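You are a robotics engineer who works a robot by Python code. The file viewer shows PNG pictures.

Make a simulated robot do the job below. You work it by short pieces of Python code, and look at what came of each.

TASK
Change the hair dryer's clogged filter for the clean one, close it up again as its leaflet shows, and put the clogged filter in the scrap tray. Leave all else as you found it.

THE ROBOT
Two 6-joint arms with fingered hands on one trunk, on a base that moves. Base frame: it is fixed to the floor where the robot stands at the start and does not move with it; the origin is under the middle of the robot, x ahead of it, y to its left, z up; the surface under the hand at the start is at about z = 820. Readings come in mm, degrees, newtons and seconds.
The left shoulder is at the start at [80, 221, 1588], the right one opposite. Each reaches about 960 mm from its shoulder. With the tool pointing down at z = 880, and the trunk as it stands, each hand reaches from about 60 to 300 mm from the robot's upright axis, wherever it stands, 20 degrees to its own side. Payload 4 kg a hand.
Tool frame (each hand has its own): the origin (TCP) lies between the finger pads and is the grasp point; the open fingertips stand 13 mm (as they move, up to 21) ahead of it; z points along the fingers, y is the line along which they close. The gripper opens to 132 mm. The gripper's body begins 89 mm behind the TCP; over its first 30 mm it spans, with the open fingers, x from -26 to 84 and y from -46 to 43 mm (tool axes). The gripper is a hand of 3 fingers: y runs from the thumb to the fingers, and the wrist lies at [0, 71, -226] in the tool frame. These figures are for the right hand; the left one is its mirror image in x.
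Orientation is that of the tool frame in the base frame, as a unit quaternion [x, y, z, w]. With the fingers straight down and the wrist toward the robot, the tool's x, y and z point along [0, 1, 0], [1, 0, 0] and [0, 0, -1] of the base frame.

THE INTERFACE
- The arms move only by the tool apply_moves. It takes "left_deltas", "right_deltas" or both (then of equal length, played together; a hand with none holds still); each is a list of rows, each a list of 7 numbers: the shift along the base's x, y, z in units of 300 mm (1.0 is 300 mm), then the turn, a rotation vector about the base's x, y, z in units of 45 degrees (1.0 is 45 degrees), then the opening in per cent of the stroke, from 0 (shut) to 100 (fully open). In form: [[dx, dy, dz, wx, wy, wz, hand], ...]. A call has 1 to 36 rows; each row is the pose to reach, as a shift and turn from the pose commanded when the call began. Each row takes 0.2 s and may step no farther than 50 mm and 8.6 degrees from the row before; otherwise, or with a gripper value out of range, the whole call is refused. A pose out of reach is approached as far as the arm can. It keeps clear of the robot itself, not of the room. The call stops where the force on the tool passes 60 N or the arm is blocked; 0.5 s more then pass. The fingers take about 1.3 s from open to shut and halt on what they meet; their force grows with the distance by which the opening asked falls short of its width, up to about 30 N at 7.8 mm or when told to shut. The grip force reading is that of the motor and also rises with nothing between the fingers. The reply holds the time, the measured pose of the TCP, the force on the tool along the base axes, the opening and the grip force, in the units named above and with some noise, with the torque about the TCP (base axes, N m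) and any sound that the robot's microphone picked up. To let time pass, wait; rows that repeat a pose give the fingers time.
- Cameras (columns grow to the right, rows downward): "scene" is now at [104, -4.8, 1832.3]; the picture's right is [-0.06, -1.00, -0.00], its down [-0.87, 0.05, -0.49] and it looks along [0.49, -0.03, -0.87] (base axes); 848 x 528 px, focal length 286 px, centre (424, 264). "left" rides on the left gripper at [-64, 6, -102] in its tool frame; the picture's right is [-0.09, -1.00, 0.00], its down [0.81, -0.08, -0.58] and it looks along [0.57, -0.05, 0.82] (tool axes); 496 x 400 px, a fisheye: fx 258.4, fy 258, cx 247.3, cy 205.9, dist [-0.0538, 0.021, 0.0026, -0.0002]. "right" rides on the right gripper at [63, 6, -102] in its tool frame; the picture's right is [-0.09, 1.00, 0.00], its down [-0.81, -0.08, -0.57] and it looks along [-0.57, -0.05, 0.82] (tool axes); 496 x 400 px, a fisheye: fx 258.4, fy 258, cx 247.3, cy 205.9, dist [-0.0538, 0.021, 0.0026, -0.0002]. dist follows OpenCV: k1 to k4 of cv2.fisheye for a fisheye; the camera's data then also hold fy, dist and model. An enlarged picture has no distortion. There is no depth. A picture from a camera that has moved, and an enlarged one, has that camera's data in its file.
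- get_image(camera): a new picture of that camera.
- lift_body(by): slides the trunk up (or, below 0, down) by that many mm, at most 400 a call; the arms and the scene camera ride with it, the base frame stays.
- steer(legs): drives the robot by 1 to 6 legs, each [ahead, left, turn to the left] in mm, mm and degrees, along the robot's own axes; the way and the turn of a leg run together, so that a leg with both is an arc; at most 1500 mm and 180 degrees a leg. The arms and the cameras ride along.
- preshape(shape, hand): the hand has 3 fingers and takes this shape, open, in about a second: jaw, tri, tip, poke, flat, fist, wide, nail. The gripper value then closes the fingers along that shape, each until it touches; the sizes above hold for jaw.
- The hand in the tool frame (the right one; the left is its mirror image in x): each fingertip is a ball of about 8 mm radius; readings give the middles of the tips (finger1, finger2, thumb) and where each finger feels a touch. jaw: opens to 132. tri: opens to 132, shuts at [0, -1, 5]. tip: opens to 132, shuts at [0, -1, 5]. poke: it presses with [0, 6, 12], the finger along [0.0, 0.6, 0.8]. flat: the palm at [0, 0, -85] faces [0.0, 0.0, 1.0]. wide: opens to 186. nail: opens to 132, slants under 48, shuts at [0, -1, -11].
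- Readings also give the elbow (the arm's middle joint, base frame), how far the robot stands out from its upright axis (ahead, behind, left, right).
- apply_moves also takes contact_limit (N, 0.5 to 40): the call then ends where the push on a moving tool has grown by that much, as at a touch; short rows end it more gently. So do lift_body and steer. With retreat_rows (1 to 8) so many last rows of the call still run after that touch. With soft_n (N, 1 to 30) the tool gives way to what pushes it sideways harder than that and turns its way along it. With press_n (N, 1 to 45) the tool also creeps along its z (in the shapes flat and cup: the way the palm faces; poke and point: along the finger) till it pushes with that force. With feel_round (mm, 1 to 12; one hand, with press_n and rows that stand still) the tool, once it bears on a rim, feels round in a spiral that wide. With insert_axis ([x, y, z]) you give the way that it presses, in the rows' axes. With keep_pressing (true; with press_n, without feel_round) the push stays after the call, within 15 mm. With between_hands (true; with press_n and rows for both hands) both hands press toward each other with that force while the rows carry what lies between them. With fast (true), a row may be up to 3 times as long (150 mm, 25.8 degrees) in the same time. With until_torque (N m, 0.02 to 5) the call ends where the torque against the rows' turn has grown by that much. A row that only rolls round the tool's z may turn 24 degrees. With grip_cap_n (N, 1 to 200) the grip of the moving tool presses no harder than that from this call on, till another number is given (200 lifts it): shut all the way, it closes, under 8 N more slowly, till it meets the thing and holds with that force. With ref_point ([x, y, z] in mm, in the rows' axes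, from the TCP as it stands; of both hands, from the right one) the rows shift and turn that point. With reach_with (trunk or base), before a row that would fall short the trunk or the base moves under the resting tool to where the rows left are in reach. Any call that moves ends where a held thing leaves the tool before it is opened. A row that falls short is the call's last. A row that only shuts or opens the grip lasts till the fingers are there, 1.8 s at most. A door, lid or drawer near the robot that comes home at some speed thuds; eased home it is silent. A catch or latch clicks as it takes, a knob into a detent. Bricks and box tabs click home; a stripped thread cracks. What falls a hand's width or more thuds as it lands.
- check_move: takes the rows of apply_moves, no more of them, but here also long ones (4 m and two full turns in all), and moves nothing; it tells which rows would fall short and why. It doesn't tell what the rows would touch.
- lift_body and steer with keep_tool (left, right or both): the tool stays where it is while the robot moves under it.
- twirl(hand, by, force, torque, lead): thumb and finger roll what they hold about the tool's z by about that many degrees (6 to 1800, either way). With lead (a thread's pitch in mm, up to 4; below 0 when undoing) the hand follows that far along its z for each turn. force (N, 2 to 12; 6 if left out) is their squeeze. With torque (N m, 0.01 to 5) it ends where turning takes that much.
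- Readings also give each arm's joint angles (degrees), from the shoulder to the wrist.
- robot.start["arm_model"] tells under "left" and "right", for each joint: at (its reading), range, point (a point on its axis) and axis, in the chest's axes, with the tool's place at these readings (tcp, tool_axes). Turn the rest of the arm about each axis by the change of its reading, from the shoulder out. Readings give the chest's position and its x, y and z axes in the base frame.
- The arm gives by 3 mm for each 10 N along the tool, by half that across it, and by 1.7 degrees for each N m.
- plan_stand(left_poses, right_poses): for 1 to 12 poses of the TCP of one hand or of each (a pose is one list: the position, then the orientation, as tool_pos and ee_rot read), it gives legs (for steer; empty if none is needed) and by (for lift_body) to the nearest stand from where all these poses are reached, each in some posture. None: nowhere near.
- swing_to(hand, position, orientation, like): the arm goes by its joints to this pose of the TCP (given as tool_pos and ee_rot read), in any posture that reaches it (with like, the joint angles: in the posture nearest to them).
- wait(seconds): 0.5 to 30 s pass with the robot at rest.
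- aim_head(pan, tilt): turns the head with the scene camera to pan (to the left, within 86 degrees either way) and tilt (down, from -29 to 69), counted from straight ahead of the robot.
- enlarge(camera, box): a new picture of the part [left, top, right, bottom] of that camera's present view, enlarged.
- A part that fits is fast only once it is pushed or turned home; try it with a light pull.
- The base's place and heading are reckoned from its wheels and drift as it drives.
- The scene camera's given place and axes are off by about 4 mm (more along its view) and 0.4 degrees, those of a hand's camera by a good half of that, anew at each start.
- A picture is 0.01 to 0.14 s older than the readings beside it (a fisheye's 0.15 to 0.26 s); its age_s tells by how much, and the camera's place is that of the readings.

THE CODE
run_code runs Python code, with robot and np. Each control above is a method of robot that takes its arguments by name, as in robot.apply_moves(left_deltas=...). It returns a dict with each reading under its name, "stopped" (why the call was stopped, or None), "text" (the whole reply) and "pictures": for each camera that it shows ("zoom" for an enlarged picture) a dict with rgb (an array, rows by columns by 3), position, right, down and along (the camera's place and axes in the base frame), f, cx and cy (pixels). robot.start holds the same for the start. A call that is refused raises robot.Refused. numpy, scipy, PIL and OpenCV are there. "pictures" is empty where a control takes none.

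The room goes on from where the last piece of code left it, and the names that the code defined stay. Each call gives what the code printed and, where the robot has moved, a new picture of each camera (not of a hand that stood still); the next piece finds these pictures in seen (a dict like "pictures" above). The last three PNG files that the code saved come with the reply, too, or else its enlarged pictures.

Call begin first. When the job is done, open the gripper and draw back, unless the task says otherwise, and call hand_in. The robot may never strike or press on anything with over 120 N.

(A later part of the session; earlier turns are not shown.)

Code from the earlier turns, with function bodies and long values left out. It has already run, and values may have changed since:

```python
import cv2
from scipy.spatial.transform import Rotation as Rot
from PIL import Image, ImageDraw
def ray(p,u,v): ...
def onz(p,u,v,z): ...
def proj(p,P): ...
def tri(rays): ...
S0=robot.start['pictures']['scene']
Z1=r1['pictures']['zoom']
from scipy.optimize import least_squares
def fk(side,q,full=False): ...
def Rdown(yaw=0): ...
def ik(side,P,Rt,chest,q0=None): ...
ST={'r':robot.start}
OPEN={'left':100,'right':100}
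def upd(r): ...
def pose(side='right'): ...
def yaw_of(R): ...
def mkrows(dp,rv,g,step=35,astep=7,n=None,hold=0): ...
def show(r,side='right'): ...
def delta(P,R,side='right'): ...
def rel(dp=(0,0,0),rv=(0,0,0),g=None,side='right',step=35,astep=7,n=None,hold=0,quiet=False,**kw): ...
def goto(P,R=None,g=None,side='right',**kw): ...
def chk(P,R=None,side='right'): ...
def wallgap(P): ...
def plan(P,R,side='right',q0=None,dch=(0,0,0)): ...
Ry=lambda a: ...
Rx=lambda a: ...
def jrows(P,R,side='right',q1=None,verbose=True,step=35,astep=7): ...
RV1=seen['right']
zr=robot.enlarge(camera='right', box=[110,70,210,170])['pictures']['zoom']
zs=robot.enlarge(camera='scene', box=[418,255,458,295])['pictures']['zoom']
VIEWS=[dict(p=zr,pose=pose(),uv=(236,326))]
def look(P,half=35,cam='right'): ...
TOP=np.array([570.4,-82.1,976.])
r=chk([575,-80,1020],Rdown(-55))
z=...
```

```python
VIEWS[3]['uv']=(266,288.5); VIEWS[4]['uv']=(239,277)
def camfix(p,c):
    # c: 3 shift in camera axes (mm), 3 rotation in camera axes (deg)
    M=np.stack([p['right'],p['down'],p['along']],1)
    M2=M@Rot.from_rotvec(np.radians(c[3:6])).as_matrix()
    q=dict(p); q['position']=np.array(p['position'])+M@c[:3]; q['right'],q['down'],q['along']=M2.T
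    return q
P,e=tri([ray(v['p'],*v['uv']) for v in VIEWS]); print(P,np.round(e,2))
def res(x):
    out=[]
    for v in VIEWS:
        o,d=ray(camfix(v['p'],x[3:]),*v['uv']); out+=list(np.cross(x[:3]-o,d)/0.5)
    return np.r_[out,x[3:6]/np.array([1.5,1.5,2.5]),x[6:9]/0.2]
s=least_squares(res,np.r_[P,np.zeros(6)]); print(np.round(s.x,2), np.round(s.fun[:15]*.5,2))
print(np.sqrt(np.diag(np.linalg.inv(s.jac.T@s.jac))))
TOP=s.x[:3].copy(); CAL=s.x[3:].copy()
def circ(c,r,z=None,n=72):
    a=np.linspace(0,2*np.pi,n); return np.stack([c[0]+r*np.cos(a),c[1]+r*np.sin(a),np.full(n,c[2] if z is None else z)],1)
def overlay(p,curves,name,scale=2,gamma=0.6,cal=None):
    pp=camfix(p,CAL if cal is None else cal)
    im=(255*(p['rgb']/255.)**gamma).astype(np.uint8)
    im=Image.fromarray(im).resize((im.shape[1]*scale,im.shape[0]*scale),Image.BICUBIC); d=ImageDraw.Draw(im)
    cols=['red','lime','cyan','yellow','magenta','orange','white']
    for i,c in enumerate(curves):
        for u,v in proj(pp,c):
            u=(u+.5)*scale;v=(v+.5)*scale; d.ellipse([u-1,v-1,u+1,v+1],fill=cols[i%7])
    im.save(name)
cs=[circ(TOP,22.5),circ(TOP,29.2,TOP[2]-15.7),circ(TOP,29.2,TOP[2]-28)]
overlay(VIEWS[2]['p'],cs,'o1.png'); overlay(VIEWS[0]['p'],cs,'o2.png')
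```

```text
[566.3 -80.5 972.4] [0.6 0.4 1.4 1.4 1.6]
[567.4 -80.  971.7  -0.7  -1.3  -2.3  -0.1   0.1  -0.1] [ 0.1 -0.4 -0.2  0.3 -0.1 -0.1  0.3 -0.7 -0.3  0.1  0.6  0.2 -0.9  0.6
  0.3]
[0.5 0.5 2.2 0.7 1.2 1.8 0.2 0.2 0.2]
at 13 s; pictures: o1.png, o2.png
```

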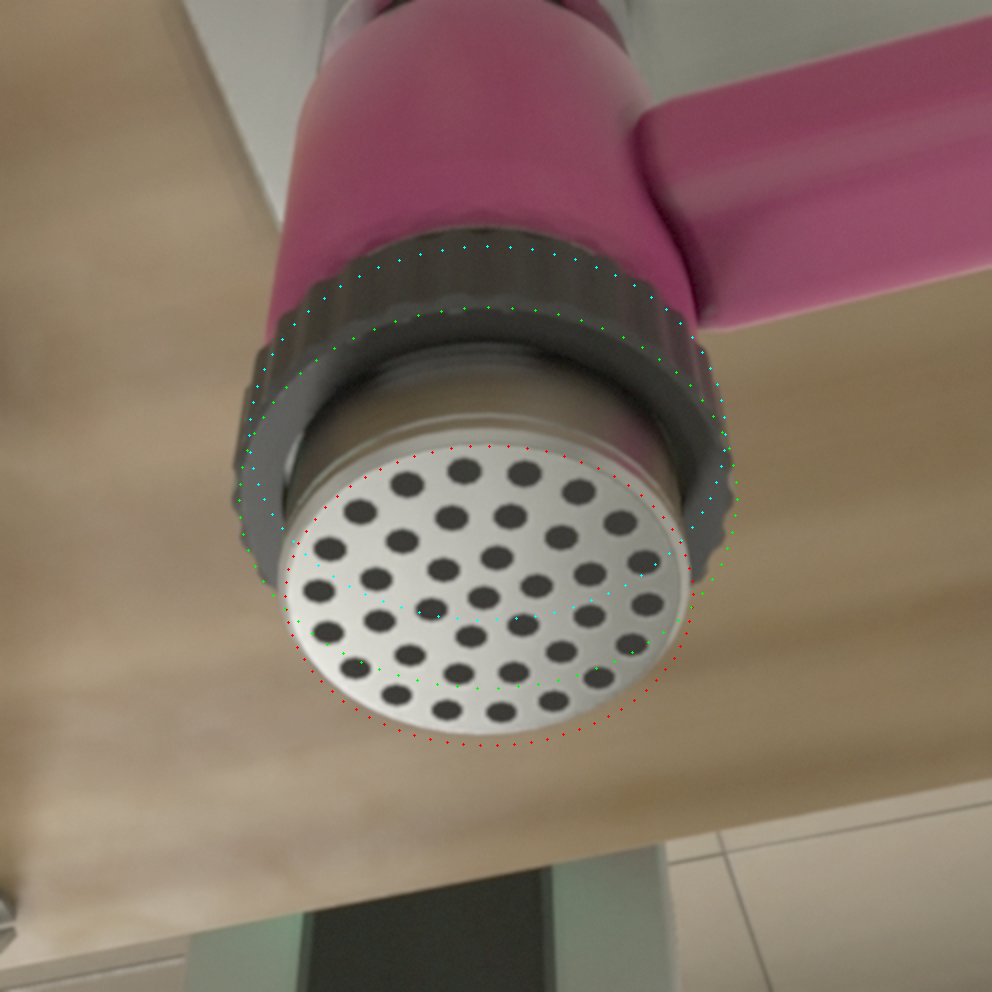

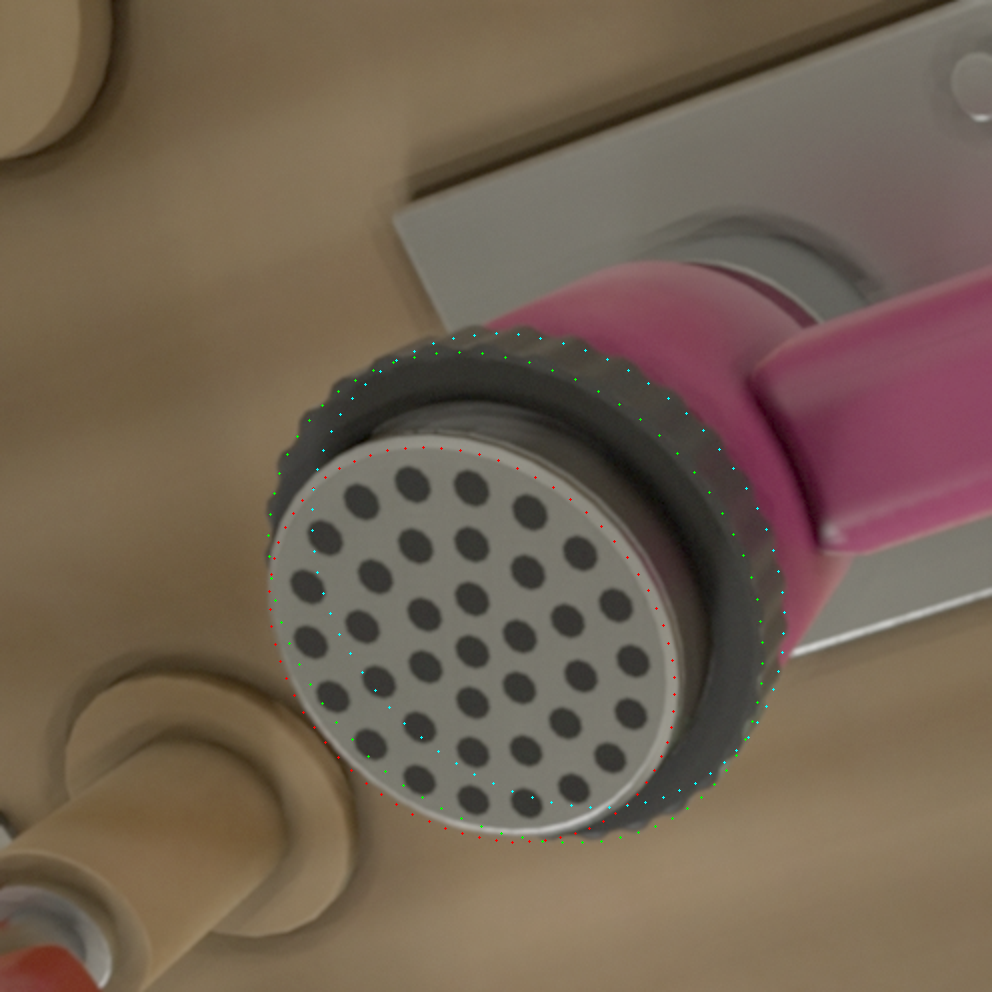

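```python
print('handle corner',tri([ray(camfix(VIEWS[0]['p'],CAL),415,272),ray(camfix(VIEWS[2]['p'],CAL),352,164)]))
ql=np.array(ST['r']['left_joint angles'],float); ql[0]+=20; ql[5]=-113
p,Rt=fk('left',ql); P=p+np.array(ST['r']['chest position']); print(P)
rows=jrows(P,Rt,'left',q1=ql)
t=robot.check_move(left_deltas=rows)['text']; print(t)
r=upd(robot.apply_moves(left_deltas=rows)); show(r,'left')
z=robot.enlarge(camera='scene', box=[215,280,405,400])
z=robot.enlarge(camera='scene', box=[225,310,300,370])
z=robot.enlarge(camera='scene', box=[290,180,400,275])
```

```text
handle corner (array([ 562.8, -109.6,  915.6]), [0.02086763769432251, 0.02086763769436192])
[ 656.5  364.1 1059.6]
q1 [  14.6   55.8    0.    19.6    3.7 -113.     5.7] err 0.0 n 6
   [ 663.1  159.4 1058.3] tips [ 745.   159.4 1045. ] [ 579.   159.4 1045.7] wall 552.0 555.0
   [ 667.   193.2 1058.5] tips [ 748.9  198.  1045.8] [ 583.1  188.4 1045.2] wall 589.0 591.0
   [ 668.9  227.4 1058.7] tips [ 750.4  236.9 1046.7] [ 585.6  217.6 1044.8] wall 626.0 628.0
   [ 668.8  261.6 1059. ] tips [ 749.8  275.9 1047.5] [ 586.3  247.  1044.3] wall 665.0 666.0
   [ 666.7  295.9 1059.2] tips [ 746.8  314.9 1048.4] [ 585.3  276.5 1043.9] wall 700.0 703.0
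   [ 662.6  330.1 1059.4] tips [ 741.5  353.8 1049.3] [ 582.7  306.1 1043.5] wall 729.0 738.0
   [ 656.5  364.1 1059.6] tips [ 734.   392.3 1050.1] [ 578.2  335.5 1043.1] wall 759.0 766.0
every row is in reach
left fingertips at the last pose, as now bent (base frame): [[727.0, 379.0, 1059.0], [719.0, 402.0, 1059.0], [583.0, 339.0, 1053.0]]
left pos [ 656.5  368.4 1059.6] yaw 20.0 tilt 2.5 F [0.5, -0.3, 0.1] T [0.04, 0.0, 0.0] gap 132.1 gf 0.2 q [15.0, 53.1, 0.0, 26.0, 3.6, -116.2, 5.4] stop None
    ["left joints allow a turn about the tool's z of: [0.0, 0.0]"]
at 15 s; pictures: scene, left, 041_zoom.png, 042_zoom.png, 043_zoom.png
```

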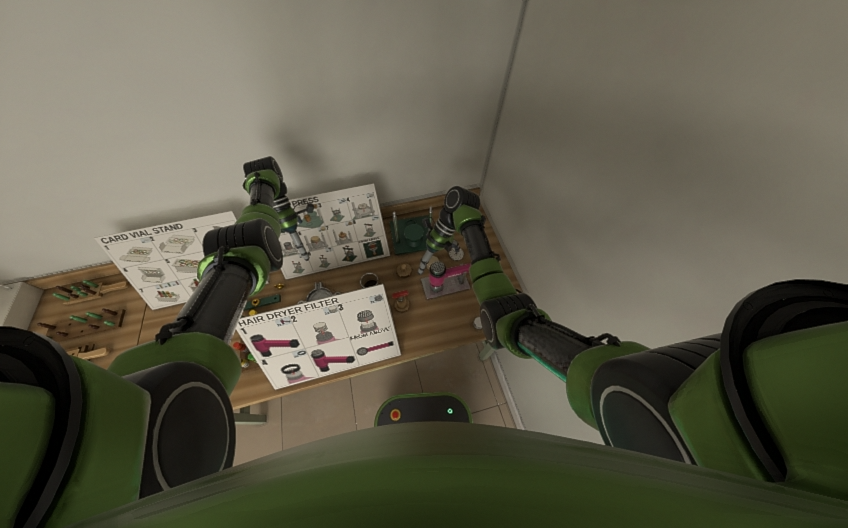

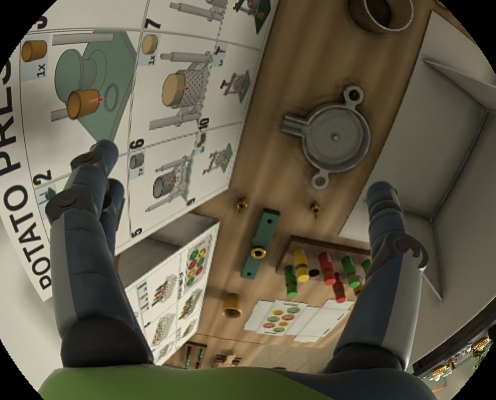

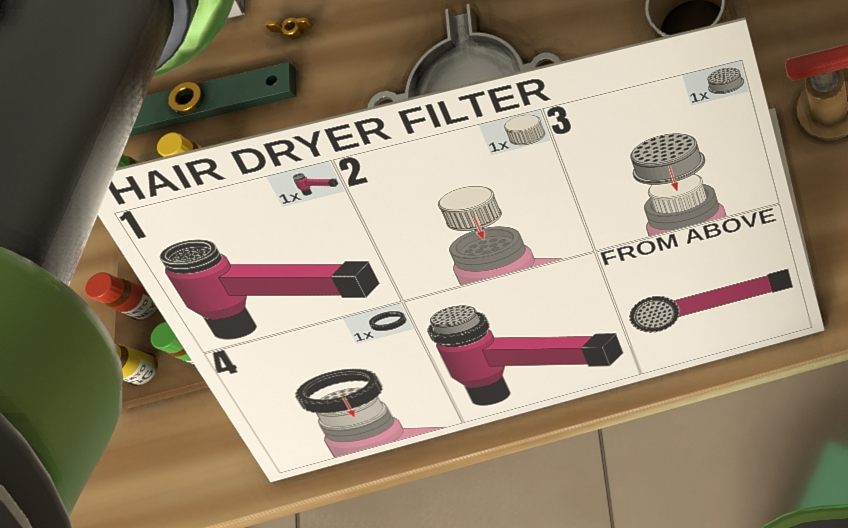

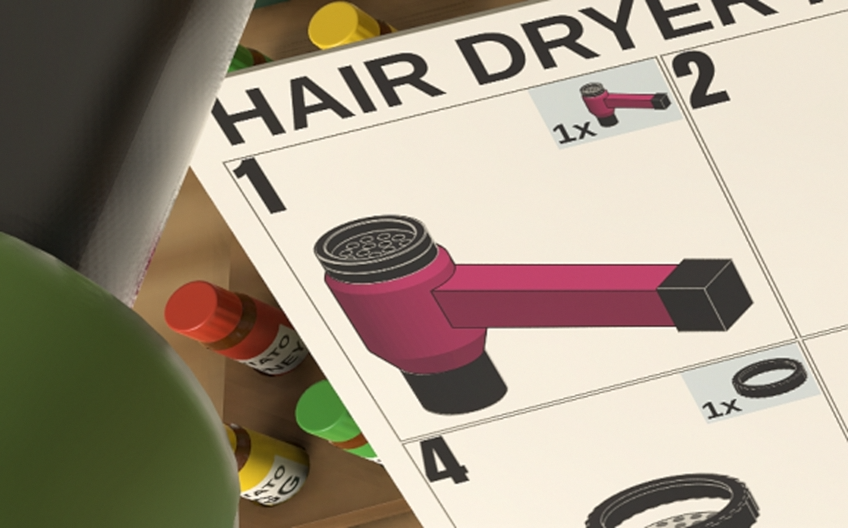

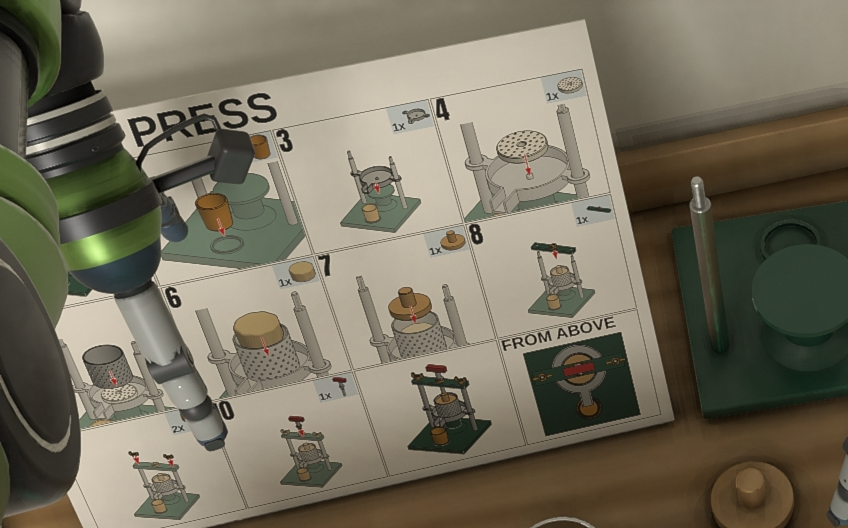

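```python
goto([567.4,-80,1005],Rdown(-90),g=0,hold=6)
print(ST['r']['right_fingertips'])
pc=robot.get_image(camera='right')['pictures']['right']
r=rel([0,0,-28],n=14,contact_limit=2)
print(r['text'])
r=upd(robot.wait(seconds=0.6)); show(r)
rel([0,0,20])
```

```text
right pos [ 567.6  -81.2 1004.7] yaw -89.8 tilt 0.3 F [0.1, 0.0, 0.1] T [-0.01, 0.02, 0.0] gap 36.1 gf 0.1 q [-8.0, 16.8, 0.0, 78.3, 39.6, -89.0, 99.5] stop None
    ["right joints allow a turn about the tool's z of: [60.0, -50.0]"]
    right_mean force [0.01, 0.13, 0.14]
[[11.3, 26.7, 6.4], [-12.5, 27.5, 5.8], [0.2, -28.6, 4.6]]
right pos [567.2 -80.5 989.7] yaw -89.8 tilt 0.3 F [0.7, 1.5, 1.0] T [0.0, 0.02, 0.01] gap 0.0 gf 30.1 q [-8.0, 17.1, 0.0, 75.6, 39.6, -87.1, 97.9] stop stopped in row 10 (right hand): the force on the tool changed by as much as was asked; the commanded pose now lies on the row's line, as far along as the tool got
    ["right joints allow a turn about the tool's z of: [60.0, -60.0]", "stopped in row 10 (right hand): the force on the tool changed by as much as was asked; the commanded pose now lies on the row's line, as far along as the tool got"]
time_s: 21.2
left_tool_pos: [656.7, 368.5, 1059.5]
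left_ee_rot: [0.574, 0.819, 0.016, 0.015]
left_wrist_force: [-0.1, 0.1, 0.3]
left_torque: [-0.02, 0.03, 0.0]
left_finger_gap: 132.1
left_finger_force: 0.0
left_shape: jaw
left_fingertips: [[-11.3, 74.2, 4.9], [12.1, 73.9, 4.8], [0.5, -75.1, 3.9]]
left_joint angles: [14.9, 53.2, 0.0, 25.8, 3.6, -116.1, 5.4]
left_elbow: [391.9, 303.5, 1392.8]
right_tool_pos: [567.2, -80.5, 989.7]
right_ee_rot: [1.0, 0.002, -0.003, 0.0]
right_wrist_force: [0.7, 1.5, 1.0]
right_torque: [0.0, 0.02, 0.01]
right_finger_gap: 0.0
right_finger_force: 30.1
right_shape: jaw
right_fingertips: [[11.5, -0.1, 2.9], [-12.7, 0.2, 3.0], [0.2, 0.6, 0.2]]
right_joint angles: [-8.0, 17.1, 0.0, 75.6, 39.6, -87.1, 97.9]
right_elbow: [224.2, -200.3, 1240.9]
right joints allow a turn about the tool's z of: [60.0, -60.0]
trunk travel left (down, up): [-840.0, 0.0]
robot x, y, heading: [0.1, -0.7, 0.3]
stands out: [777.0, 290.0, 442.0, 301.0]
chest position: [6.2, -0.0, 1588.1]
chest axes: [[1.0, 0.0, -0.0036], [0.0, 1.0, -0.0007], [0.0036, 0.0007, 1.0]]
head pan, tilt: [-3.4, 60.3]
stopped in row 10 (right hand): the force on the tool changed by as much as was asked; the commanded pose now lies on the row's line, as far along as the tool got
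right pos [567.  -81.5 990.8] yaw -89.8 tilt 0.4 F [0.2, 0.7, -0.1] T [0.02, 0.0, 0.02] gap 0.0 gf 29.9 q [-8.0, 16.9, 0.0, 75.8, 39.6, -87.1, 97.9] stop None
    right_mean force [-0.19, -0.02, 0.32]
right pos [ 566.2  -80.2 1011. ] yaw -89.8 tilt 0.4 F [0.1, -0.6, 0.0] T [0.0, -0.03, 0.01] gap 0.0 gf 30.3 q [-8.1, 16.6, 0.0, 79.5, 39.5, -89.6, 100.2] stop None
    ["right joints allow a turn about the tool's z of: [60.0, -50.0]"]
at 23 s; pictures: scene, right
```

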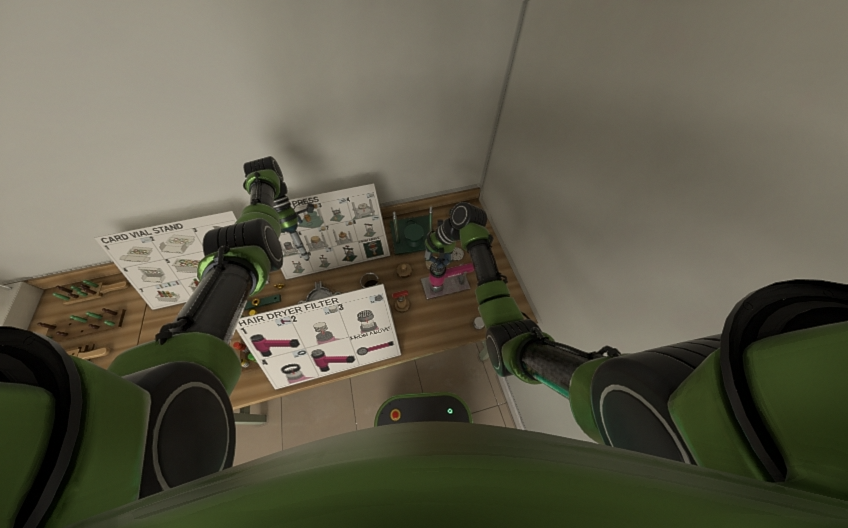

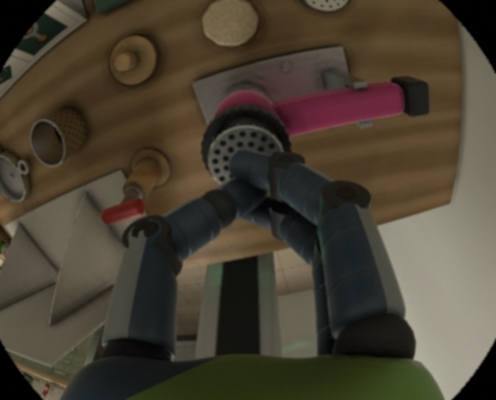

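```python
goto([567.4,-80,1000],Rdown(-90),g=8,hold=6)
r=upd(robot.wait(seconds=0.6)); print(r['right_fingertips'],r['right_finger_gap'])
zt=look(pose()[0],50); TIPV=dict(p=zt,pose=pose(),tips=r['right_fingertips'])
r=rel([0,0,-24],n=16,contact_limit=3)
print(r['right_fingertips'])
r=upd(robot.wait(seconds=0.6)); show(r)
rel([0,0,25])
```

```text
right pos [566.8 -80.3 998.3] yaw -90.5 tilt 0.2 F [-0.1, -0.6, -1.1] T [0.01, -0.01, 0.04] gap 11.0 gf 0.0 q [-8.1, 16.6, 0.0, 77.7, 39.4, -87.6, 99.1] stop None
    ["right joints allow a turn about the tool's z of: [60.0, -50.0]"]
    right_mean force [0.04, 0.32, -0.15]
[[11.4, 13.2, 5.1], [-11.6, 13.1, 5.2], [0.3, -13.8, 4.1]] 11.0
right pos [568.9 -82.  993.6] yaw -90.5 tilt 0.2 F [-0.9, -0.4, 0.9] T [0.0, 0.01, 0.04] gap 10.2 gf 0.0 q [-8.0, 16.8, 0.0, 76.5, 39.5, -87.0, 98.4] stop stopped in row 7 (right hand): the force on the tool changed by as much as was asked; the commanded pose now lies on the row's line, as far along as the tool got
    ["right joints allow a turn about the tool's z of: [60.0, -50.0]", "stopped in row 7 (right hand): the force on the tool changed by as much as was asked; the commanded pose now lies on the row's line, as far along as the tool got"]
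    right_touch [None, None, [-3.1, -14.3, 14.8]]
[[11.4, 13.2, 5.1], [-11.6, 13.1, 5.2], [0.3, -13.8, 4.1]]
right pos [568.6 -82.  993.4] yaw -90.5 tilt 0.2 F [-0.2, 0.3, 1.2] T [-0.01, 0.0, -0.01] gap 11.2 gf 0.1 q [-8.0, 16.8, 0.0, 76.5, 39.4, -86.9, 98.4] stop None
    right_mean force [0.15, 0.0, 1.0]
    right_touch [None, None, [-3.2, -15.9, 14.2]]
right pos [ 566.6  -81.7 1019.1] yaw -90.5 tilt 0.2 F [-0.4, 1.1, -0.2] T [0.0, -0.01, 0.01] gap 11.4 gf 0.0 q [-8.0, 16.5, 0.0, 81.1, 39.4, -90.2, 101.1] stop None
    ["right joints allow a turn about the tool's z of: [60.0, -40.0]"]
at 28 s; pictures: scene, right, 054_zoom.png
```

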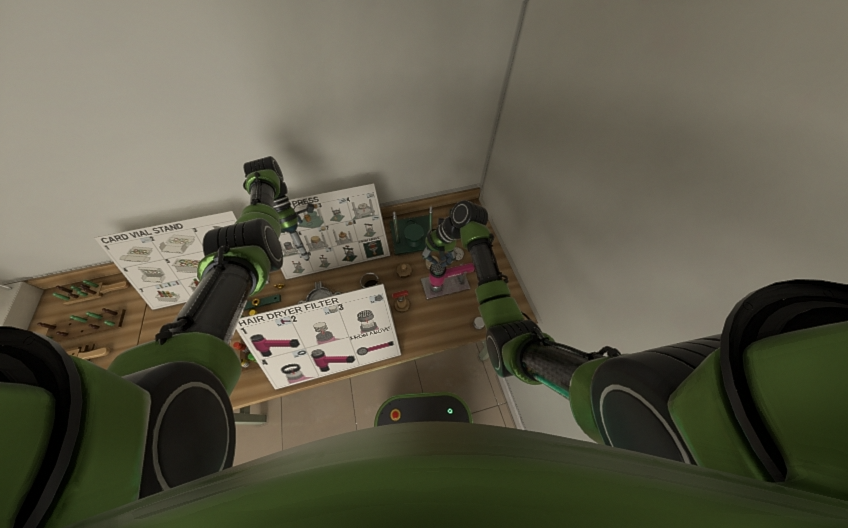

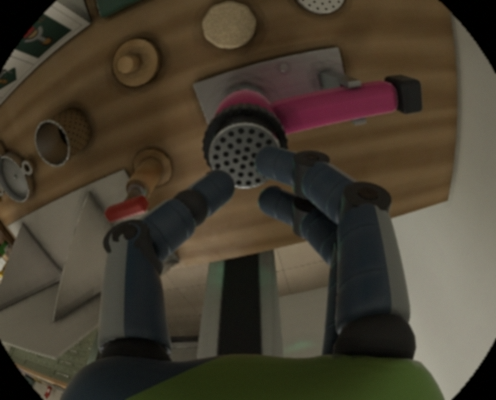

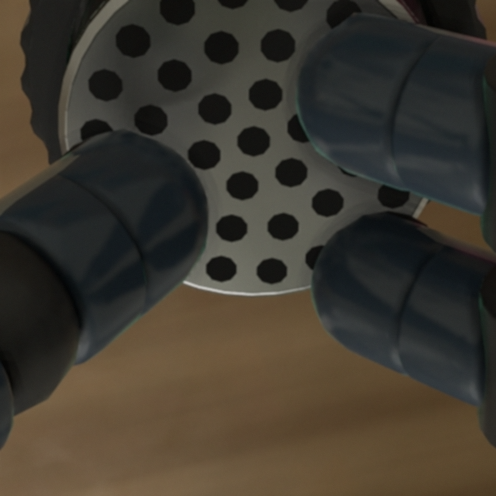

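```python
def ballcurve(p,C,r=8):
    o=np.array(p['position']); d=C-o; L=np.linalg.norm(d); d/=L
    a=np.cross(d,[0,0,1.]); a/=np.linalg.norm(a); b=np.cross(d,a)
    t=np.linspace(0,2*np.pi,48); rr=r*L/np.sqrt(L*L-r*r)
    return C+rr*(np.outer(np.cos(t),a)+np.outer(np.sin(t),b))
p0,R0_=TIPV['pose']
tipsW=[p0+R0_@np.array(t) for t in TIPV['tips']]
overlay(TIPV['p'],[ballcurve(TIPV['p'],c) for c in tipsW],'o1.png',cal=np.zeros(6))
print(R0_.T@(TIPV['p']['position']-p0))
for v in VIEWS: print(v['pose'][1].T@(v['p']['position']-v['pose'][0]), v['pose'][0])
print(onz(TIPV['p'],253,141,979), [onz(v['p'],*v['uv'],979) for v in VIEWS])
```

```text
[  65.2    6.8 -102.4]
[  64.4    6.3 -101.6] [ 558.5 -170.1 1081.6]
[  63.7    6.3 -100.6] [ 559.   -83.8 1040.5]
[  66.1    7.  -101.9] [ 639.8  -84.8 1018.1]
[  65.6    6.  -101.3] [ 570.1  -83.9 1031. ]
[  64.3    7.7 -101. ] [ 574.7  -80.6 1019.5]
[569.4 -80.8 979. ] [array([568.3, -84.2, 979. ]), array([568.2, -80.6, 979. ]), array([574.3, -80.5, 979. ]), array([567.2, -81.7, 979. ]), array([568.9, -80.7, 979. ])]
at 28 s; pictures: o1.png
```

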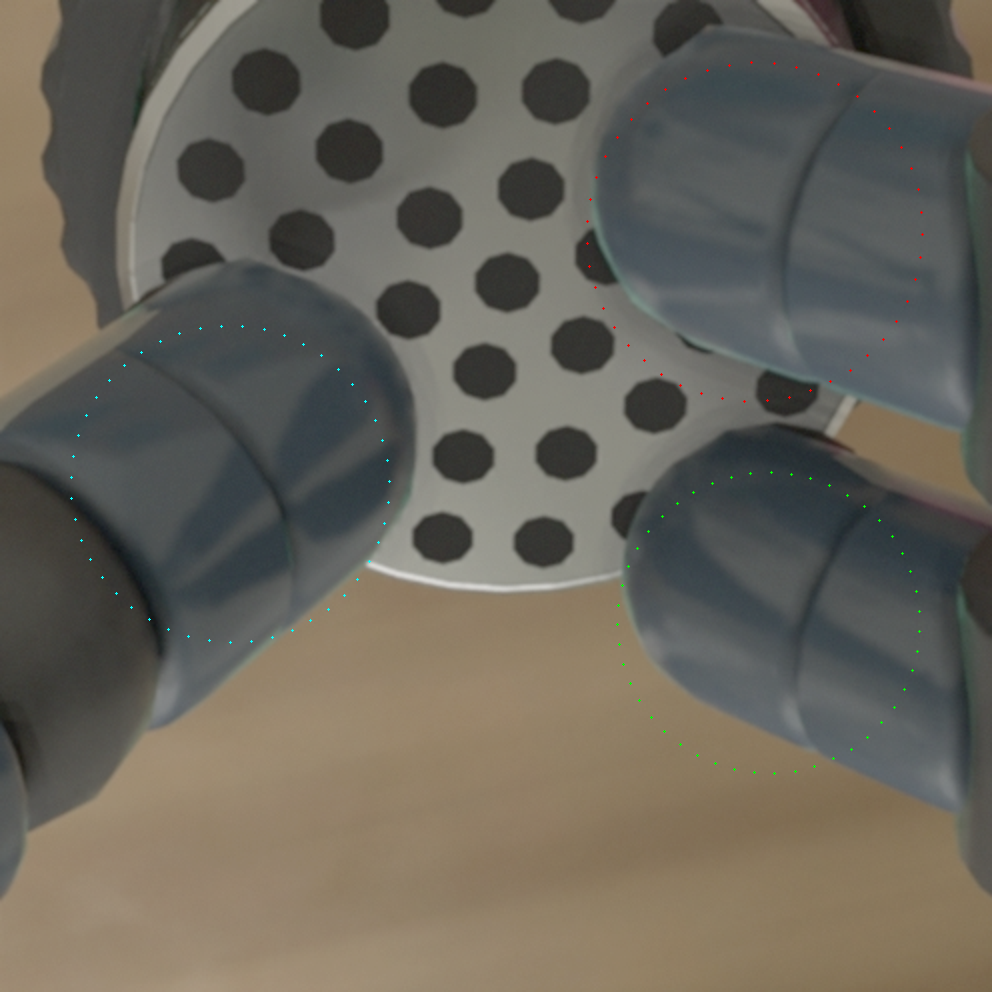

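```python
VIEWS.append(dict(p=TIPV['p'],pose=TIPV['pose'],uv=(253,141)))
tipobs=[(0,(381,97)),(1,(388,289))]
def res(x):
    out=[]
    for v in VIEWS:
        o,d=ray(camfix(v['p'],x[3:]),*v['uv']); out+=list(np.cross(x[:3]-o,d)/0.6)
    for i,uv in tipobs:
        o,d=ray(camfix(TIPV['p'],x[3:]),*uv); out+=list(np.cross(tipsW[i]-o,d)/1.5)
    return np.r_[out,(x[2]-978.9)/1.0,x[3:6]/np.array([2.2,2.2,4]),x[6:9]/0.25]
s=least_squares(res,np.r_[TOP,np.zeros(6)]); print(np.round(s.x,2), np.round(s.fun,1))
print(np.sqrt(np.diag(np.linalg.inv(s.jac.T@s.jac))))
TOP=s.x[:3].copy(); CAL=s.x[3:].copy()
cs=[circ(TOP,23),circ(TOP,29.5,TOP[2]-16.5),circ(TOP,29.5,TOP[2]-31)]
overlay(VIEWS[2]['p'],cs,'o1.png'); overlay(TIPV['p'],[ballcurve(TIPV['p'],c) for c in tipsW]+cs,'o2.png')
```

```text
[567.5 -79.9 978.4  -0.9   1.9  -7.2  -0.2   0.1  -0.1] [-0.1 -0.4 -0.2  0.6 -0.2 -0.2  0.5 -1.5 -0.6 -0.1  0.8  0.3 -1.4  1.1
  0.4  0.1 -0.  -0.1 -0.2 -0.4  0.1 -0.3  0.   0.2 -0.5 -0.4  0.9 -1.8
 -0.9  0.2 -0.5]
[0.5 0.5 0.9 0.8 0.8 1.4 0.2 0.2 0.2]
at 28 s; pictures: o1.png, o2.png
```

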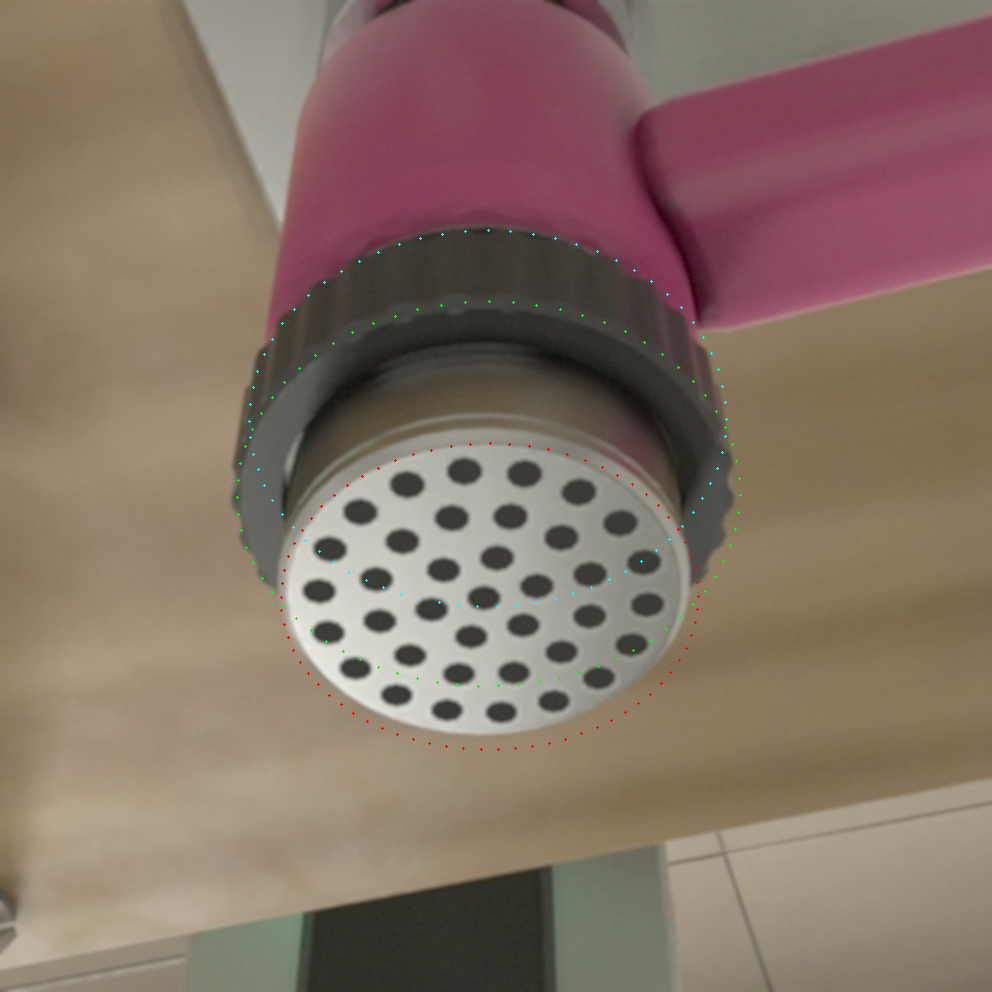

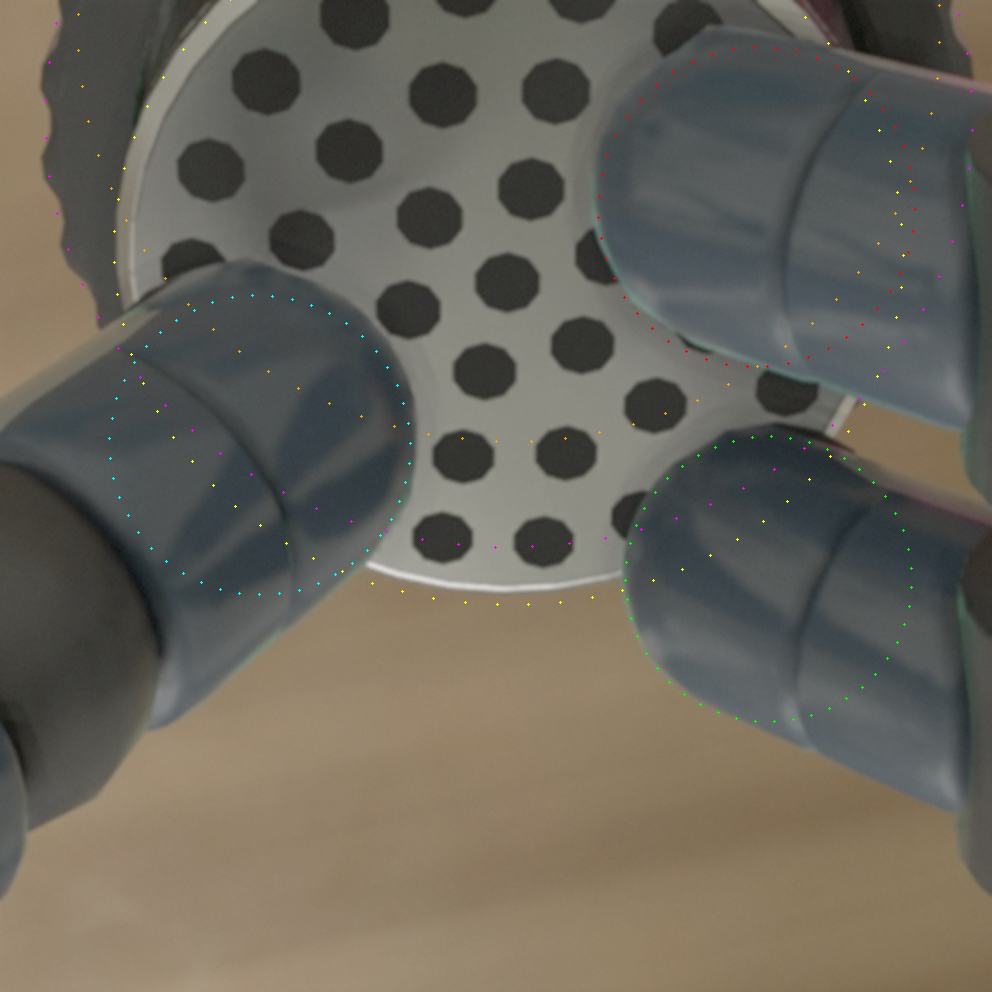

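```python
C0=TOP[:2].copy()
goto([C0[0],C0[1],1010],Rdown(-140),g=62,hold=4)
goto([C0[0],C0[1],975],Rdown(-140),step=12)
r=goto([C0[0],C0[1],962],Rdown(-140),step=5,contact_limit=4)
r=upd(robot.wait(seconds=0.5)); show(r); print(r['right_fingertips'])
z=look(TOP-[0,0,15],85)
zs=robot.enlarge(camera='scene', box=[410,240,470,300])
```

```text
right pos [ 569.   -78.1 1009.9] yaw -139.5 tilt 0.2 F [0.8, -0.3, 0.9] T [0.01, 0.02, -0.03] gap 82.0 gf 0.0 q [-12.5, 9.4, 0.0, 89.2, 19.7, -63.4, 148.9] stop None
    ["right joints allow a turn about the tool's z of: [10.0, -100.0]"]
    right_mean force [0.36, 0.17, 0.24]
right pos [567.9 -82.3 974. ] yaw -140.2 tilt 0.3 F [0.2, -0.4, 0.3] T [-0.01, 0.06, 0.0] gap 82.0 gf 0.0 q [-12.3, 8.8, 0.0, 83.9, 20.6, -57.4, 146.7] stop None
    ["right joints allow a turn about the tool's z of: [10.0, -120.0]"]
right pos [565.2 -79.  962. ] yaw -140.1 tilt 0.4 F [-0.6, -1.1, -0.1] T [-0.02, 0.01, -0.01] gap 82.0 gf 0.1 q [-12.7, 9.3, 0.0, 81.5, 20.8, -56.0, 146.5] stop None
    ["right joints allow a turn about the tool's z of: [10.0, -150.0]"]
right pos [565.3 -79.4 962.2] yaw -140.1 tilt 0.4 F [0.0, 0.4, 0.9] T [0.03, 0.01, 0.01] gap 82.0 gf 0.1 q [-12.6, 9.3, 0.0, 81.5, 20.8, -56.0, 146.5] stop None
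    right_mean force [-0.07, 0.03, 0.37]
[[12.5, 48.9, 5.7], [-11.9, 49.5, 4.5], [-0.4, -49.5, 4.4]]
at 34 s; pictures: scene, right, 064_zoom.png, 065_zoom.png
```

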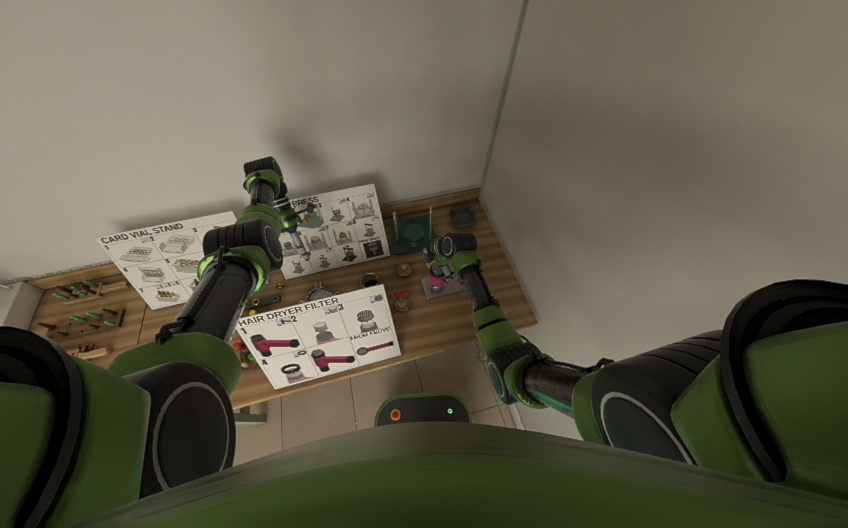

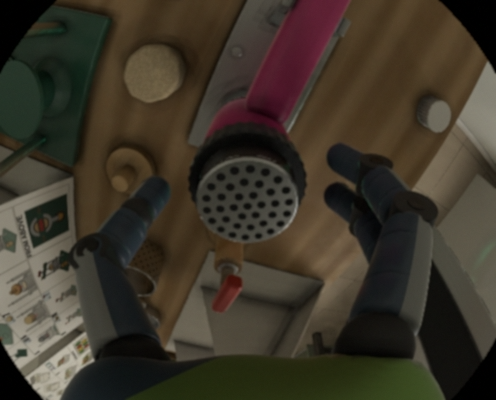

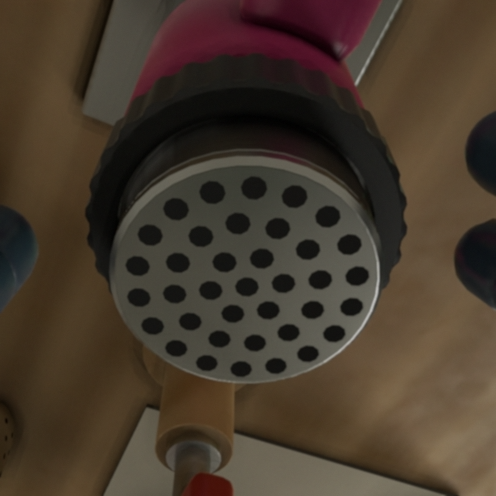

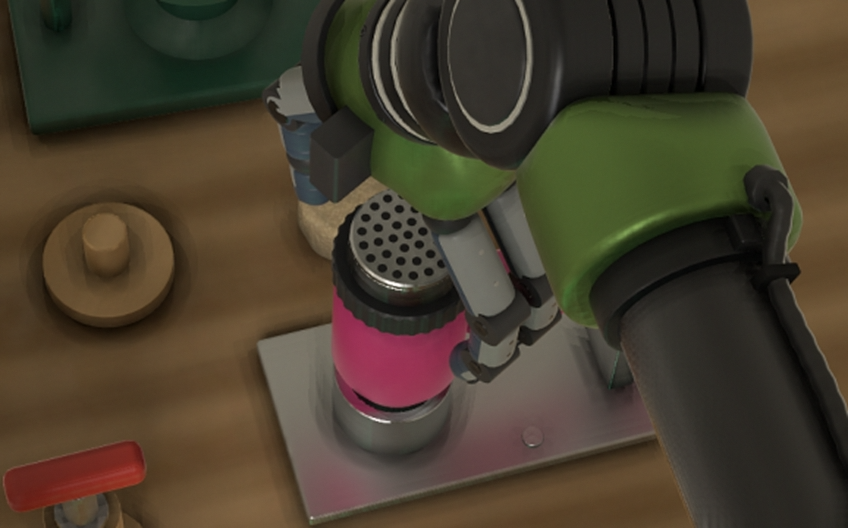

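```python
print(onz(camfix(z,CAL),247,286,TOP[2]))
VIEWS.append(dict(p=z,pose=pose(),uv=(247,286)))
def fine(P,R=None,tol=0.5,side='right',nmax=4,**kw):
    for i in range(nmax):
        dp,rv=delta(P,R,side)
        if np.linalg.norm(dp)<tol and np.linalg.norm(rv)<0.5: break
        rel(dp,rv,side=side,hold=1,quiet=True,**kw); print('   fine',pose(side)[0])
    return pose(side)
fine([C0[0],C0[1],962],Rdown(-140))
show(ST['r'])
```

```text
[568.7 -80.  978.4]
   fine [569.5 -79.1 962.3]
   fine [566.9 -78.2 962.4]
   fine [568.5 -80.1 961. ]
   fine [567.4 -82.1 962.4]
right pos [567.4 -82.1 962.4] yaw -139.6 tilt 0.5 F [-0.1, -1.2, 0.2] T [-0.02, -0.02, 0.02] gap 82.0 gf 0.0 q [-12.3, 9.4, 0.0, 81.5, 21.1, -56.5, 145.7] stop None
    ["right joints allow a turn about the tool's z of: [10.0, -140.0]"]
at 36 s; pictures: scene
```

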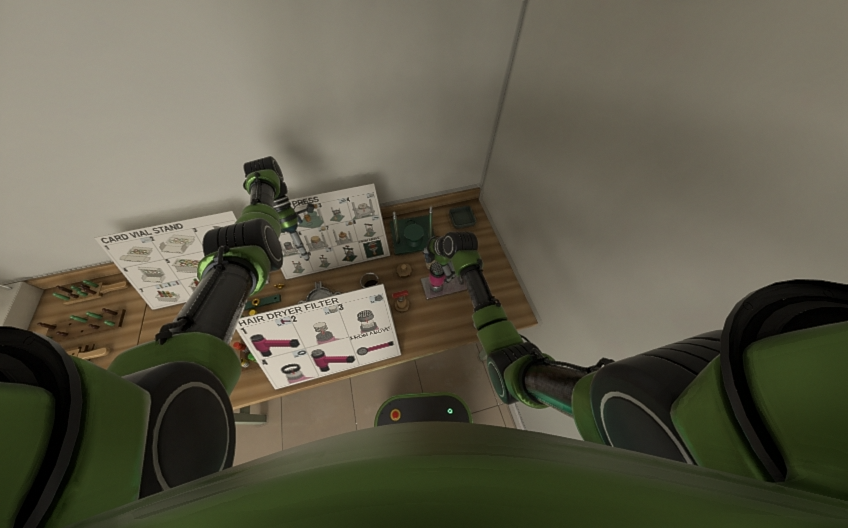

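```python
def holecentre(z,guess,win=14):
    g=cv2.cvtColor(z['rgb'],cv2.COLOR_RGB2GRAY).astype(float); u,v=guess
    for it in range(3):
        u0,v0=int(round(u)),int(round(v)); w=g[v0-win:v0+win+1,u0-win:u0+win+1]
        m=np.clip((w.max()+w.min())/2-w,0,None); yy,xx=np.mgrid[-win:win+1,-win:win+1]
        m=m*(xx**2+yy**2<=win**2); u=u0+(m*xx).sum()/m.sum(); v=v0+(m*yy).sum()/m.sum()
    return u,v
def probe():
    z=robot.enlarge(camera='right',box=[163,108,333,278])['pictures']['zoom']; zz=camfix(z,CAL)
    g=proj(zz,[568.3,-80,TOP[2]])[0]; uv=holecentre(z,g)
    print('   read',pose()[0],'cam',z['position'],'uv %.1f %.1f'%uv,'centre',onz(zz,*uv,TOP[2]))
for i in range(3):
    upd(robot.wait(seconds=0.5)); probe()
print('zero moves')
for i in range(3):
    rel([0,0,0],hold=1,quiet=True); probe()
print('small moves')
for d in ([0,1,0],[0,1,0],[0,-1,0],[0,1,0]):
    rel(d,hold=1,quiet=True); probe()
```

```text
read [567.4 -82.1 962.6] cam [ 604.2 -132.9 1065.1] uv 239.2 297.7 centre [567.2 -78.3 978.4]
   read [567.4 -82.1 962.6] cam [ 604.2 -132.9 1065.1] uv 239.4 297.2 centre [567.2 -78.4 978.4]
   read [567.4 -82.1 962.6] cam [ 604.2 -132.9 1065.1] uv 239.3 297.2 centre [567.2 -78.4 978.4]
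zero moves
   read [567.4 -82.1 962.6] cam [ 604.2 -132.9 1065.1] uv 239.2 297.2 centre [567.2 -78.4 978.4]
   read [567.4 -82.1 962.6] cam [ 604.2 -132.9 1065.1] uv 239.2 297.2 centre [567.2 -78.4 978.4]
   read [567.4 -82.1 962.6] cam [ 604.2 -132.9 1065.1] uv 239.2 297.2 centre [567.2 -78.4 978.4]
small moves
   read [565.6 -81.1 962.6] cam [ 604.6 -133.2 1064.3] uv 239.3 297.5 centre [567.9 -78.8 978.4]
   read [567.3 -79.3 962.6] cam [ 605.6 -131.7 1064.5] uv 244.7 293.7 centre [568.4 -78.5 978.4]
   read [566.5 -79.6 963.1] cam [ 606.1 -131.9 1065. ] uv 247.6 290.2 centre [568.8 -79.4 978.4]
   read [566.4 -80.1 963. ] cam [ 604.7 -131.9 1065.1] uv 243.1 294.6 centre [567.4 -78.  978.4]
at 41 s; pictures: scene, 087_zoom.png, 089_zoom.png, 091_zoom.png
```

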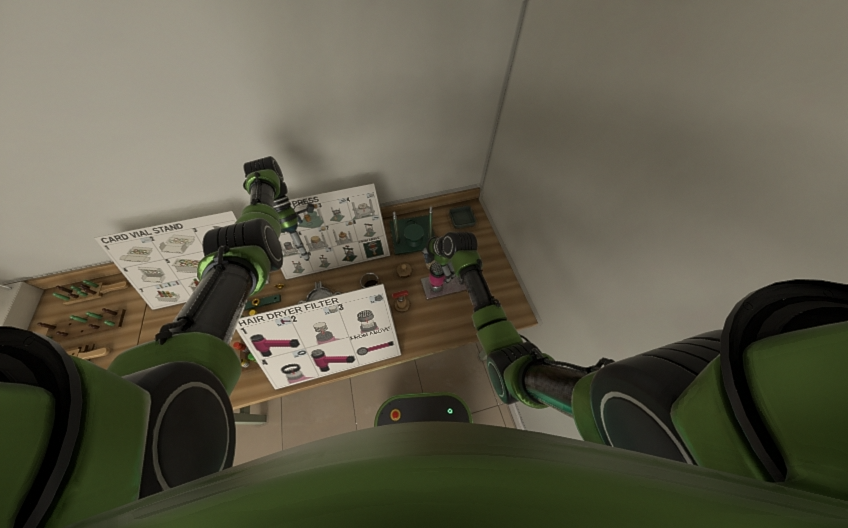

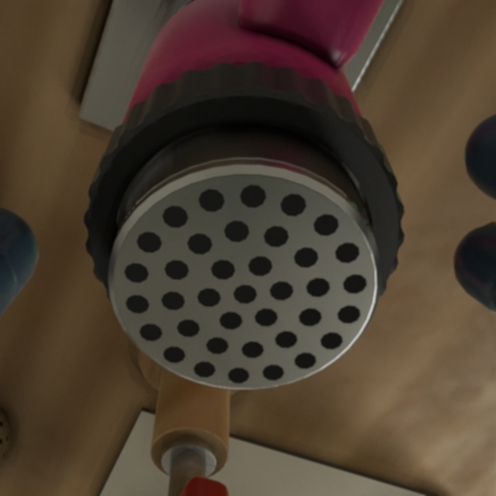

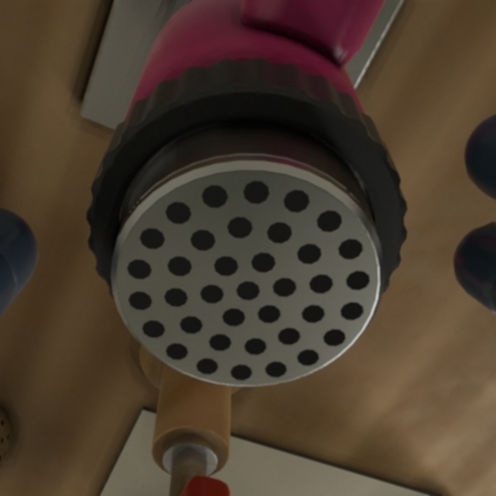

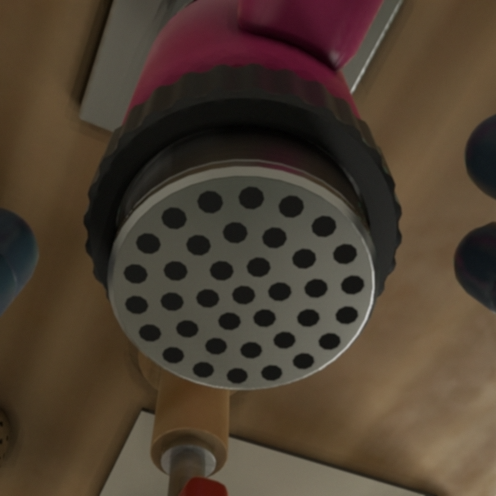

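```python
CMD={'right':[np.array([566.7,-80.1,962.8]),Rdown(-140)],'left':list(pose('left'))}
def sync(side,r,dp,rv,gain=0.2):
    p,R=pose(side)
    if r['stopped']:
        CMD[side]=[p.copy(),R.copy()]; return
    c=CMD[side]; c[0]=c[0]+dp; c[1]=Rot.from_rotvec(np.radians(rv)).as_matrix()@c[1]
    if np.linalg.norm(p-c[0])>5: gain=1.0 if np.linalg.norm(r[side+'_wrist_force'])<3 else 0
    elif np.linalg.norm(r[side+'_wrist_force'])>2.5 or (np.linalg.norm(dp)+np.linalg.norm(rv))==0: gain=0
    c[0]=c[0]+gain*(p-c[0]); c[1]=Rot.from_rotvec(gain*Rot.from_matrix(R@c[1].T).as_rotvec()).as_matrix()@c[1]
def delta(P,R,side='right'):
    p,R0_=CMD[side]
    dp=np.zeros(3) if P is None else np.array(P,float)-p
    rv=np.zeros(3) if R is None else np.degrees(Rot.from_matrix(R@R0_.T).as_rotvec())
    return dp,rv
def show(r,side='right'):
    p,R=pose(side)
    print(side,'pos',p,'yaw %.1f'%yaw_of(R),'tilt %.1f'%np.degrees(np.arccos(np.clip(-R[2,2],-1,1))),'F',r.get(side+'_mean force',r[side+'_wrist_force']),'T',r[side+'_torque'],'gap',r[side+'_finger_gap'],'gf',r[side+'_finger_force'],'q6',r[side+'_joint angles'][5])
    extra=[l for l in r['text'].split('\n') if not l.startswith(('left_','right_','time_s','trunk','robot x','stands','chest','head','right joints allow','left joints allow'))]
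    if extra: print('   ',extra)
    for k in r:
        if k.startswith(side+'_') and k not in robot.start and 'mean force' not in k: print('   ',k,r[k])
def rel(dp=(0,0,0),rv=(0,0,0),g=None,side='right',step=35,astep=7,n=None,hold=0,quiet=False,**kw):
    if g is not None: OPEN[side]=g
    rows=mkrows(dp,rv,OPEN[side],step,astep,n,hold)
    r=upd(robot.apply_moves(**{side+'_deltas':[[float(x) for x in w] for w in rows]},**kw))
    sync(side,r,np.array(dp,float),np.array(rv,float))
    if any(k in kw for k in ('soft_n','press_n')): CMD[side]=list(pose(side))
    if not quiet: show(r,side)
    return r
def wait(t=0.6,side='right'):
    r=upd(robot.wait(seconds=t)); show(r,side); return r
C0=np.array([567.7,-79.5])
goto([C0[0],C0[1],961.5],Rdown(-140),hold=1)
r=rel(g=0,hold=3,grip_cap_n=12); print(r['right_fingertips'])
wait()
z=look(TOP-[0,0,15],85)
```

```text
right pos [567.1 -78.2 960.8] yaw -139.6 tilt 0.4 F [0.1, 0.0, -1.5] T [0.02, 0.02, -0.02] gap 82.0 gf 0.0 q6 -56.2
right pos [567.1 -78.2 960.3] yaw -139.6 tilt 0.6 F [-0.01, 0.21, 0.04] T [-0.03, 0.06, 0.01] gap 51.4 gf 11.8 q6 -56.2
    right_touch [[9.3, 28.9, 5.4], [-9.2, 28.2, 5.2], [-0.6, -28.2, 3.5]]
[[11.5, 33.5, 4.9], [-11.6, 32.8, 4.5], [0.2, -34.7, 4.5]]
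right pos [567.1 -78.3 960.7] yaw -139.6 tilt 0.6 F [-0.06, 0.68, 0.24] T [-0.02, 0.02, -0.02] gap 51.4 gf 12.0 q6 -56.2
    right_touch [[9.0, 28.9, 5.0], [-8.8, 27.4, 4.8], [-0.6, -28.1, 4.2]]
at 44 s; pictures: scene, right, 097_zoom.png
```

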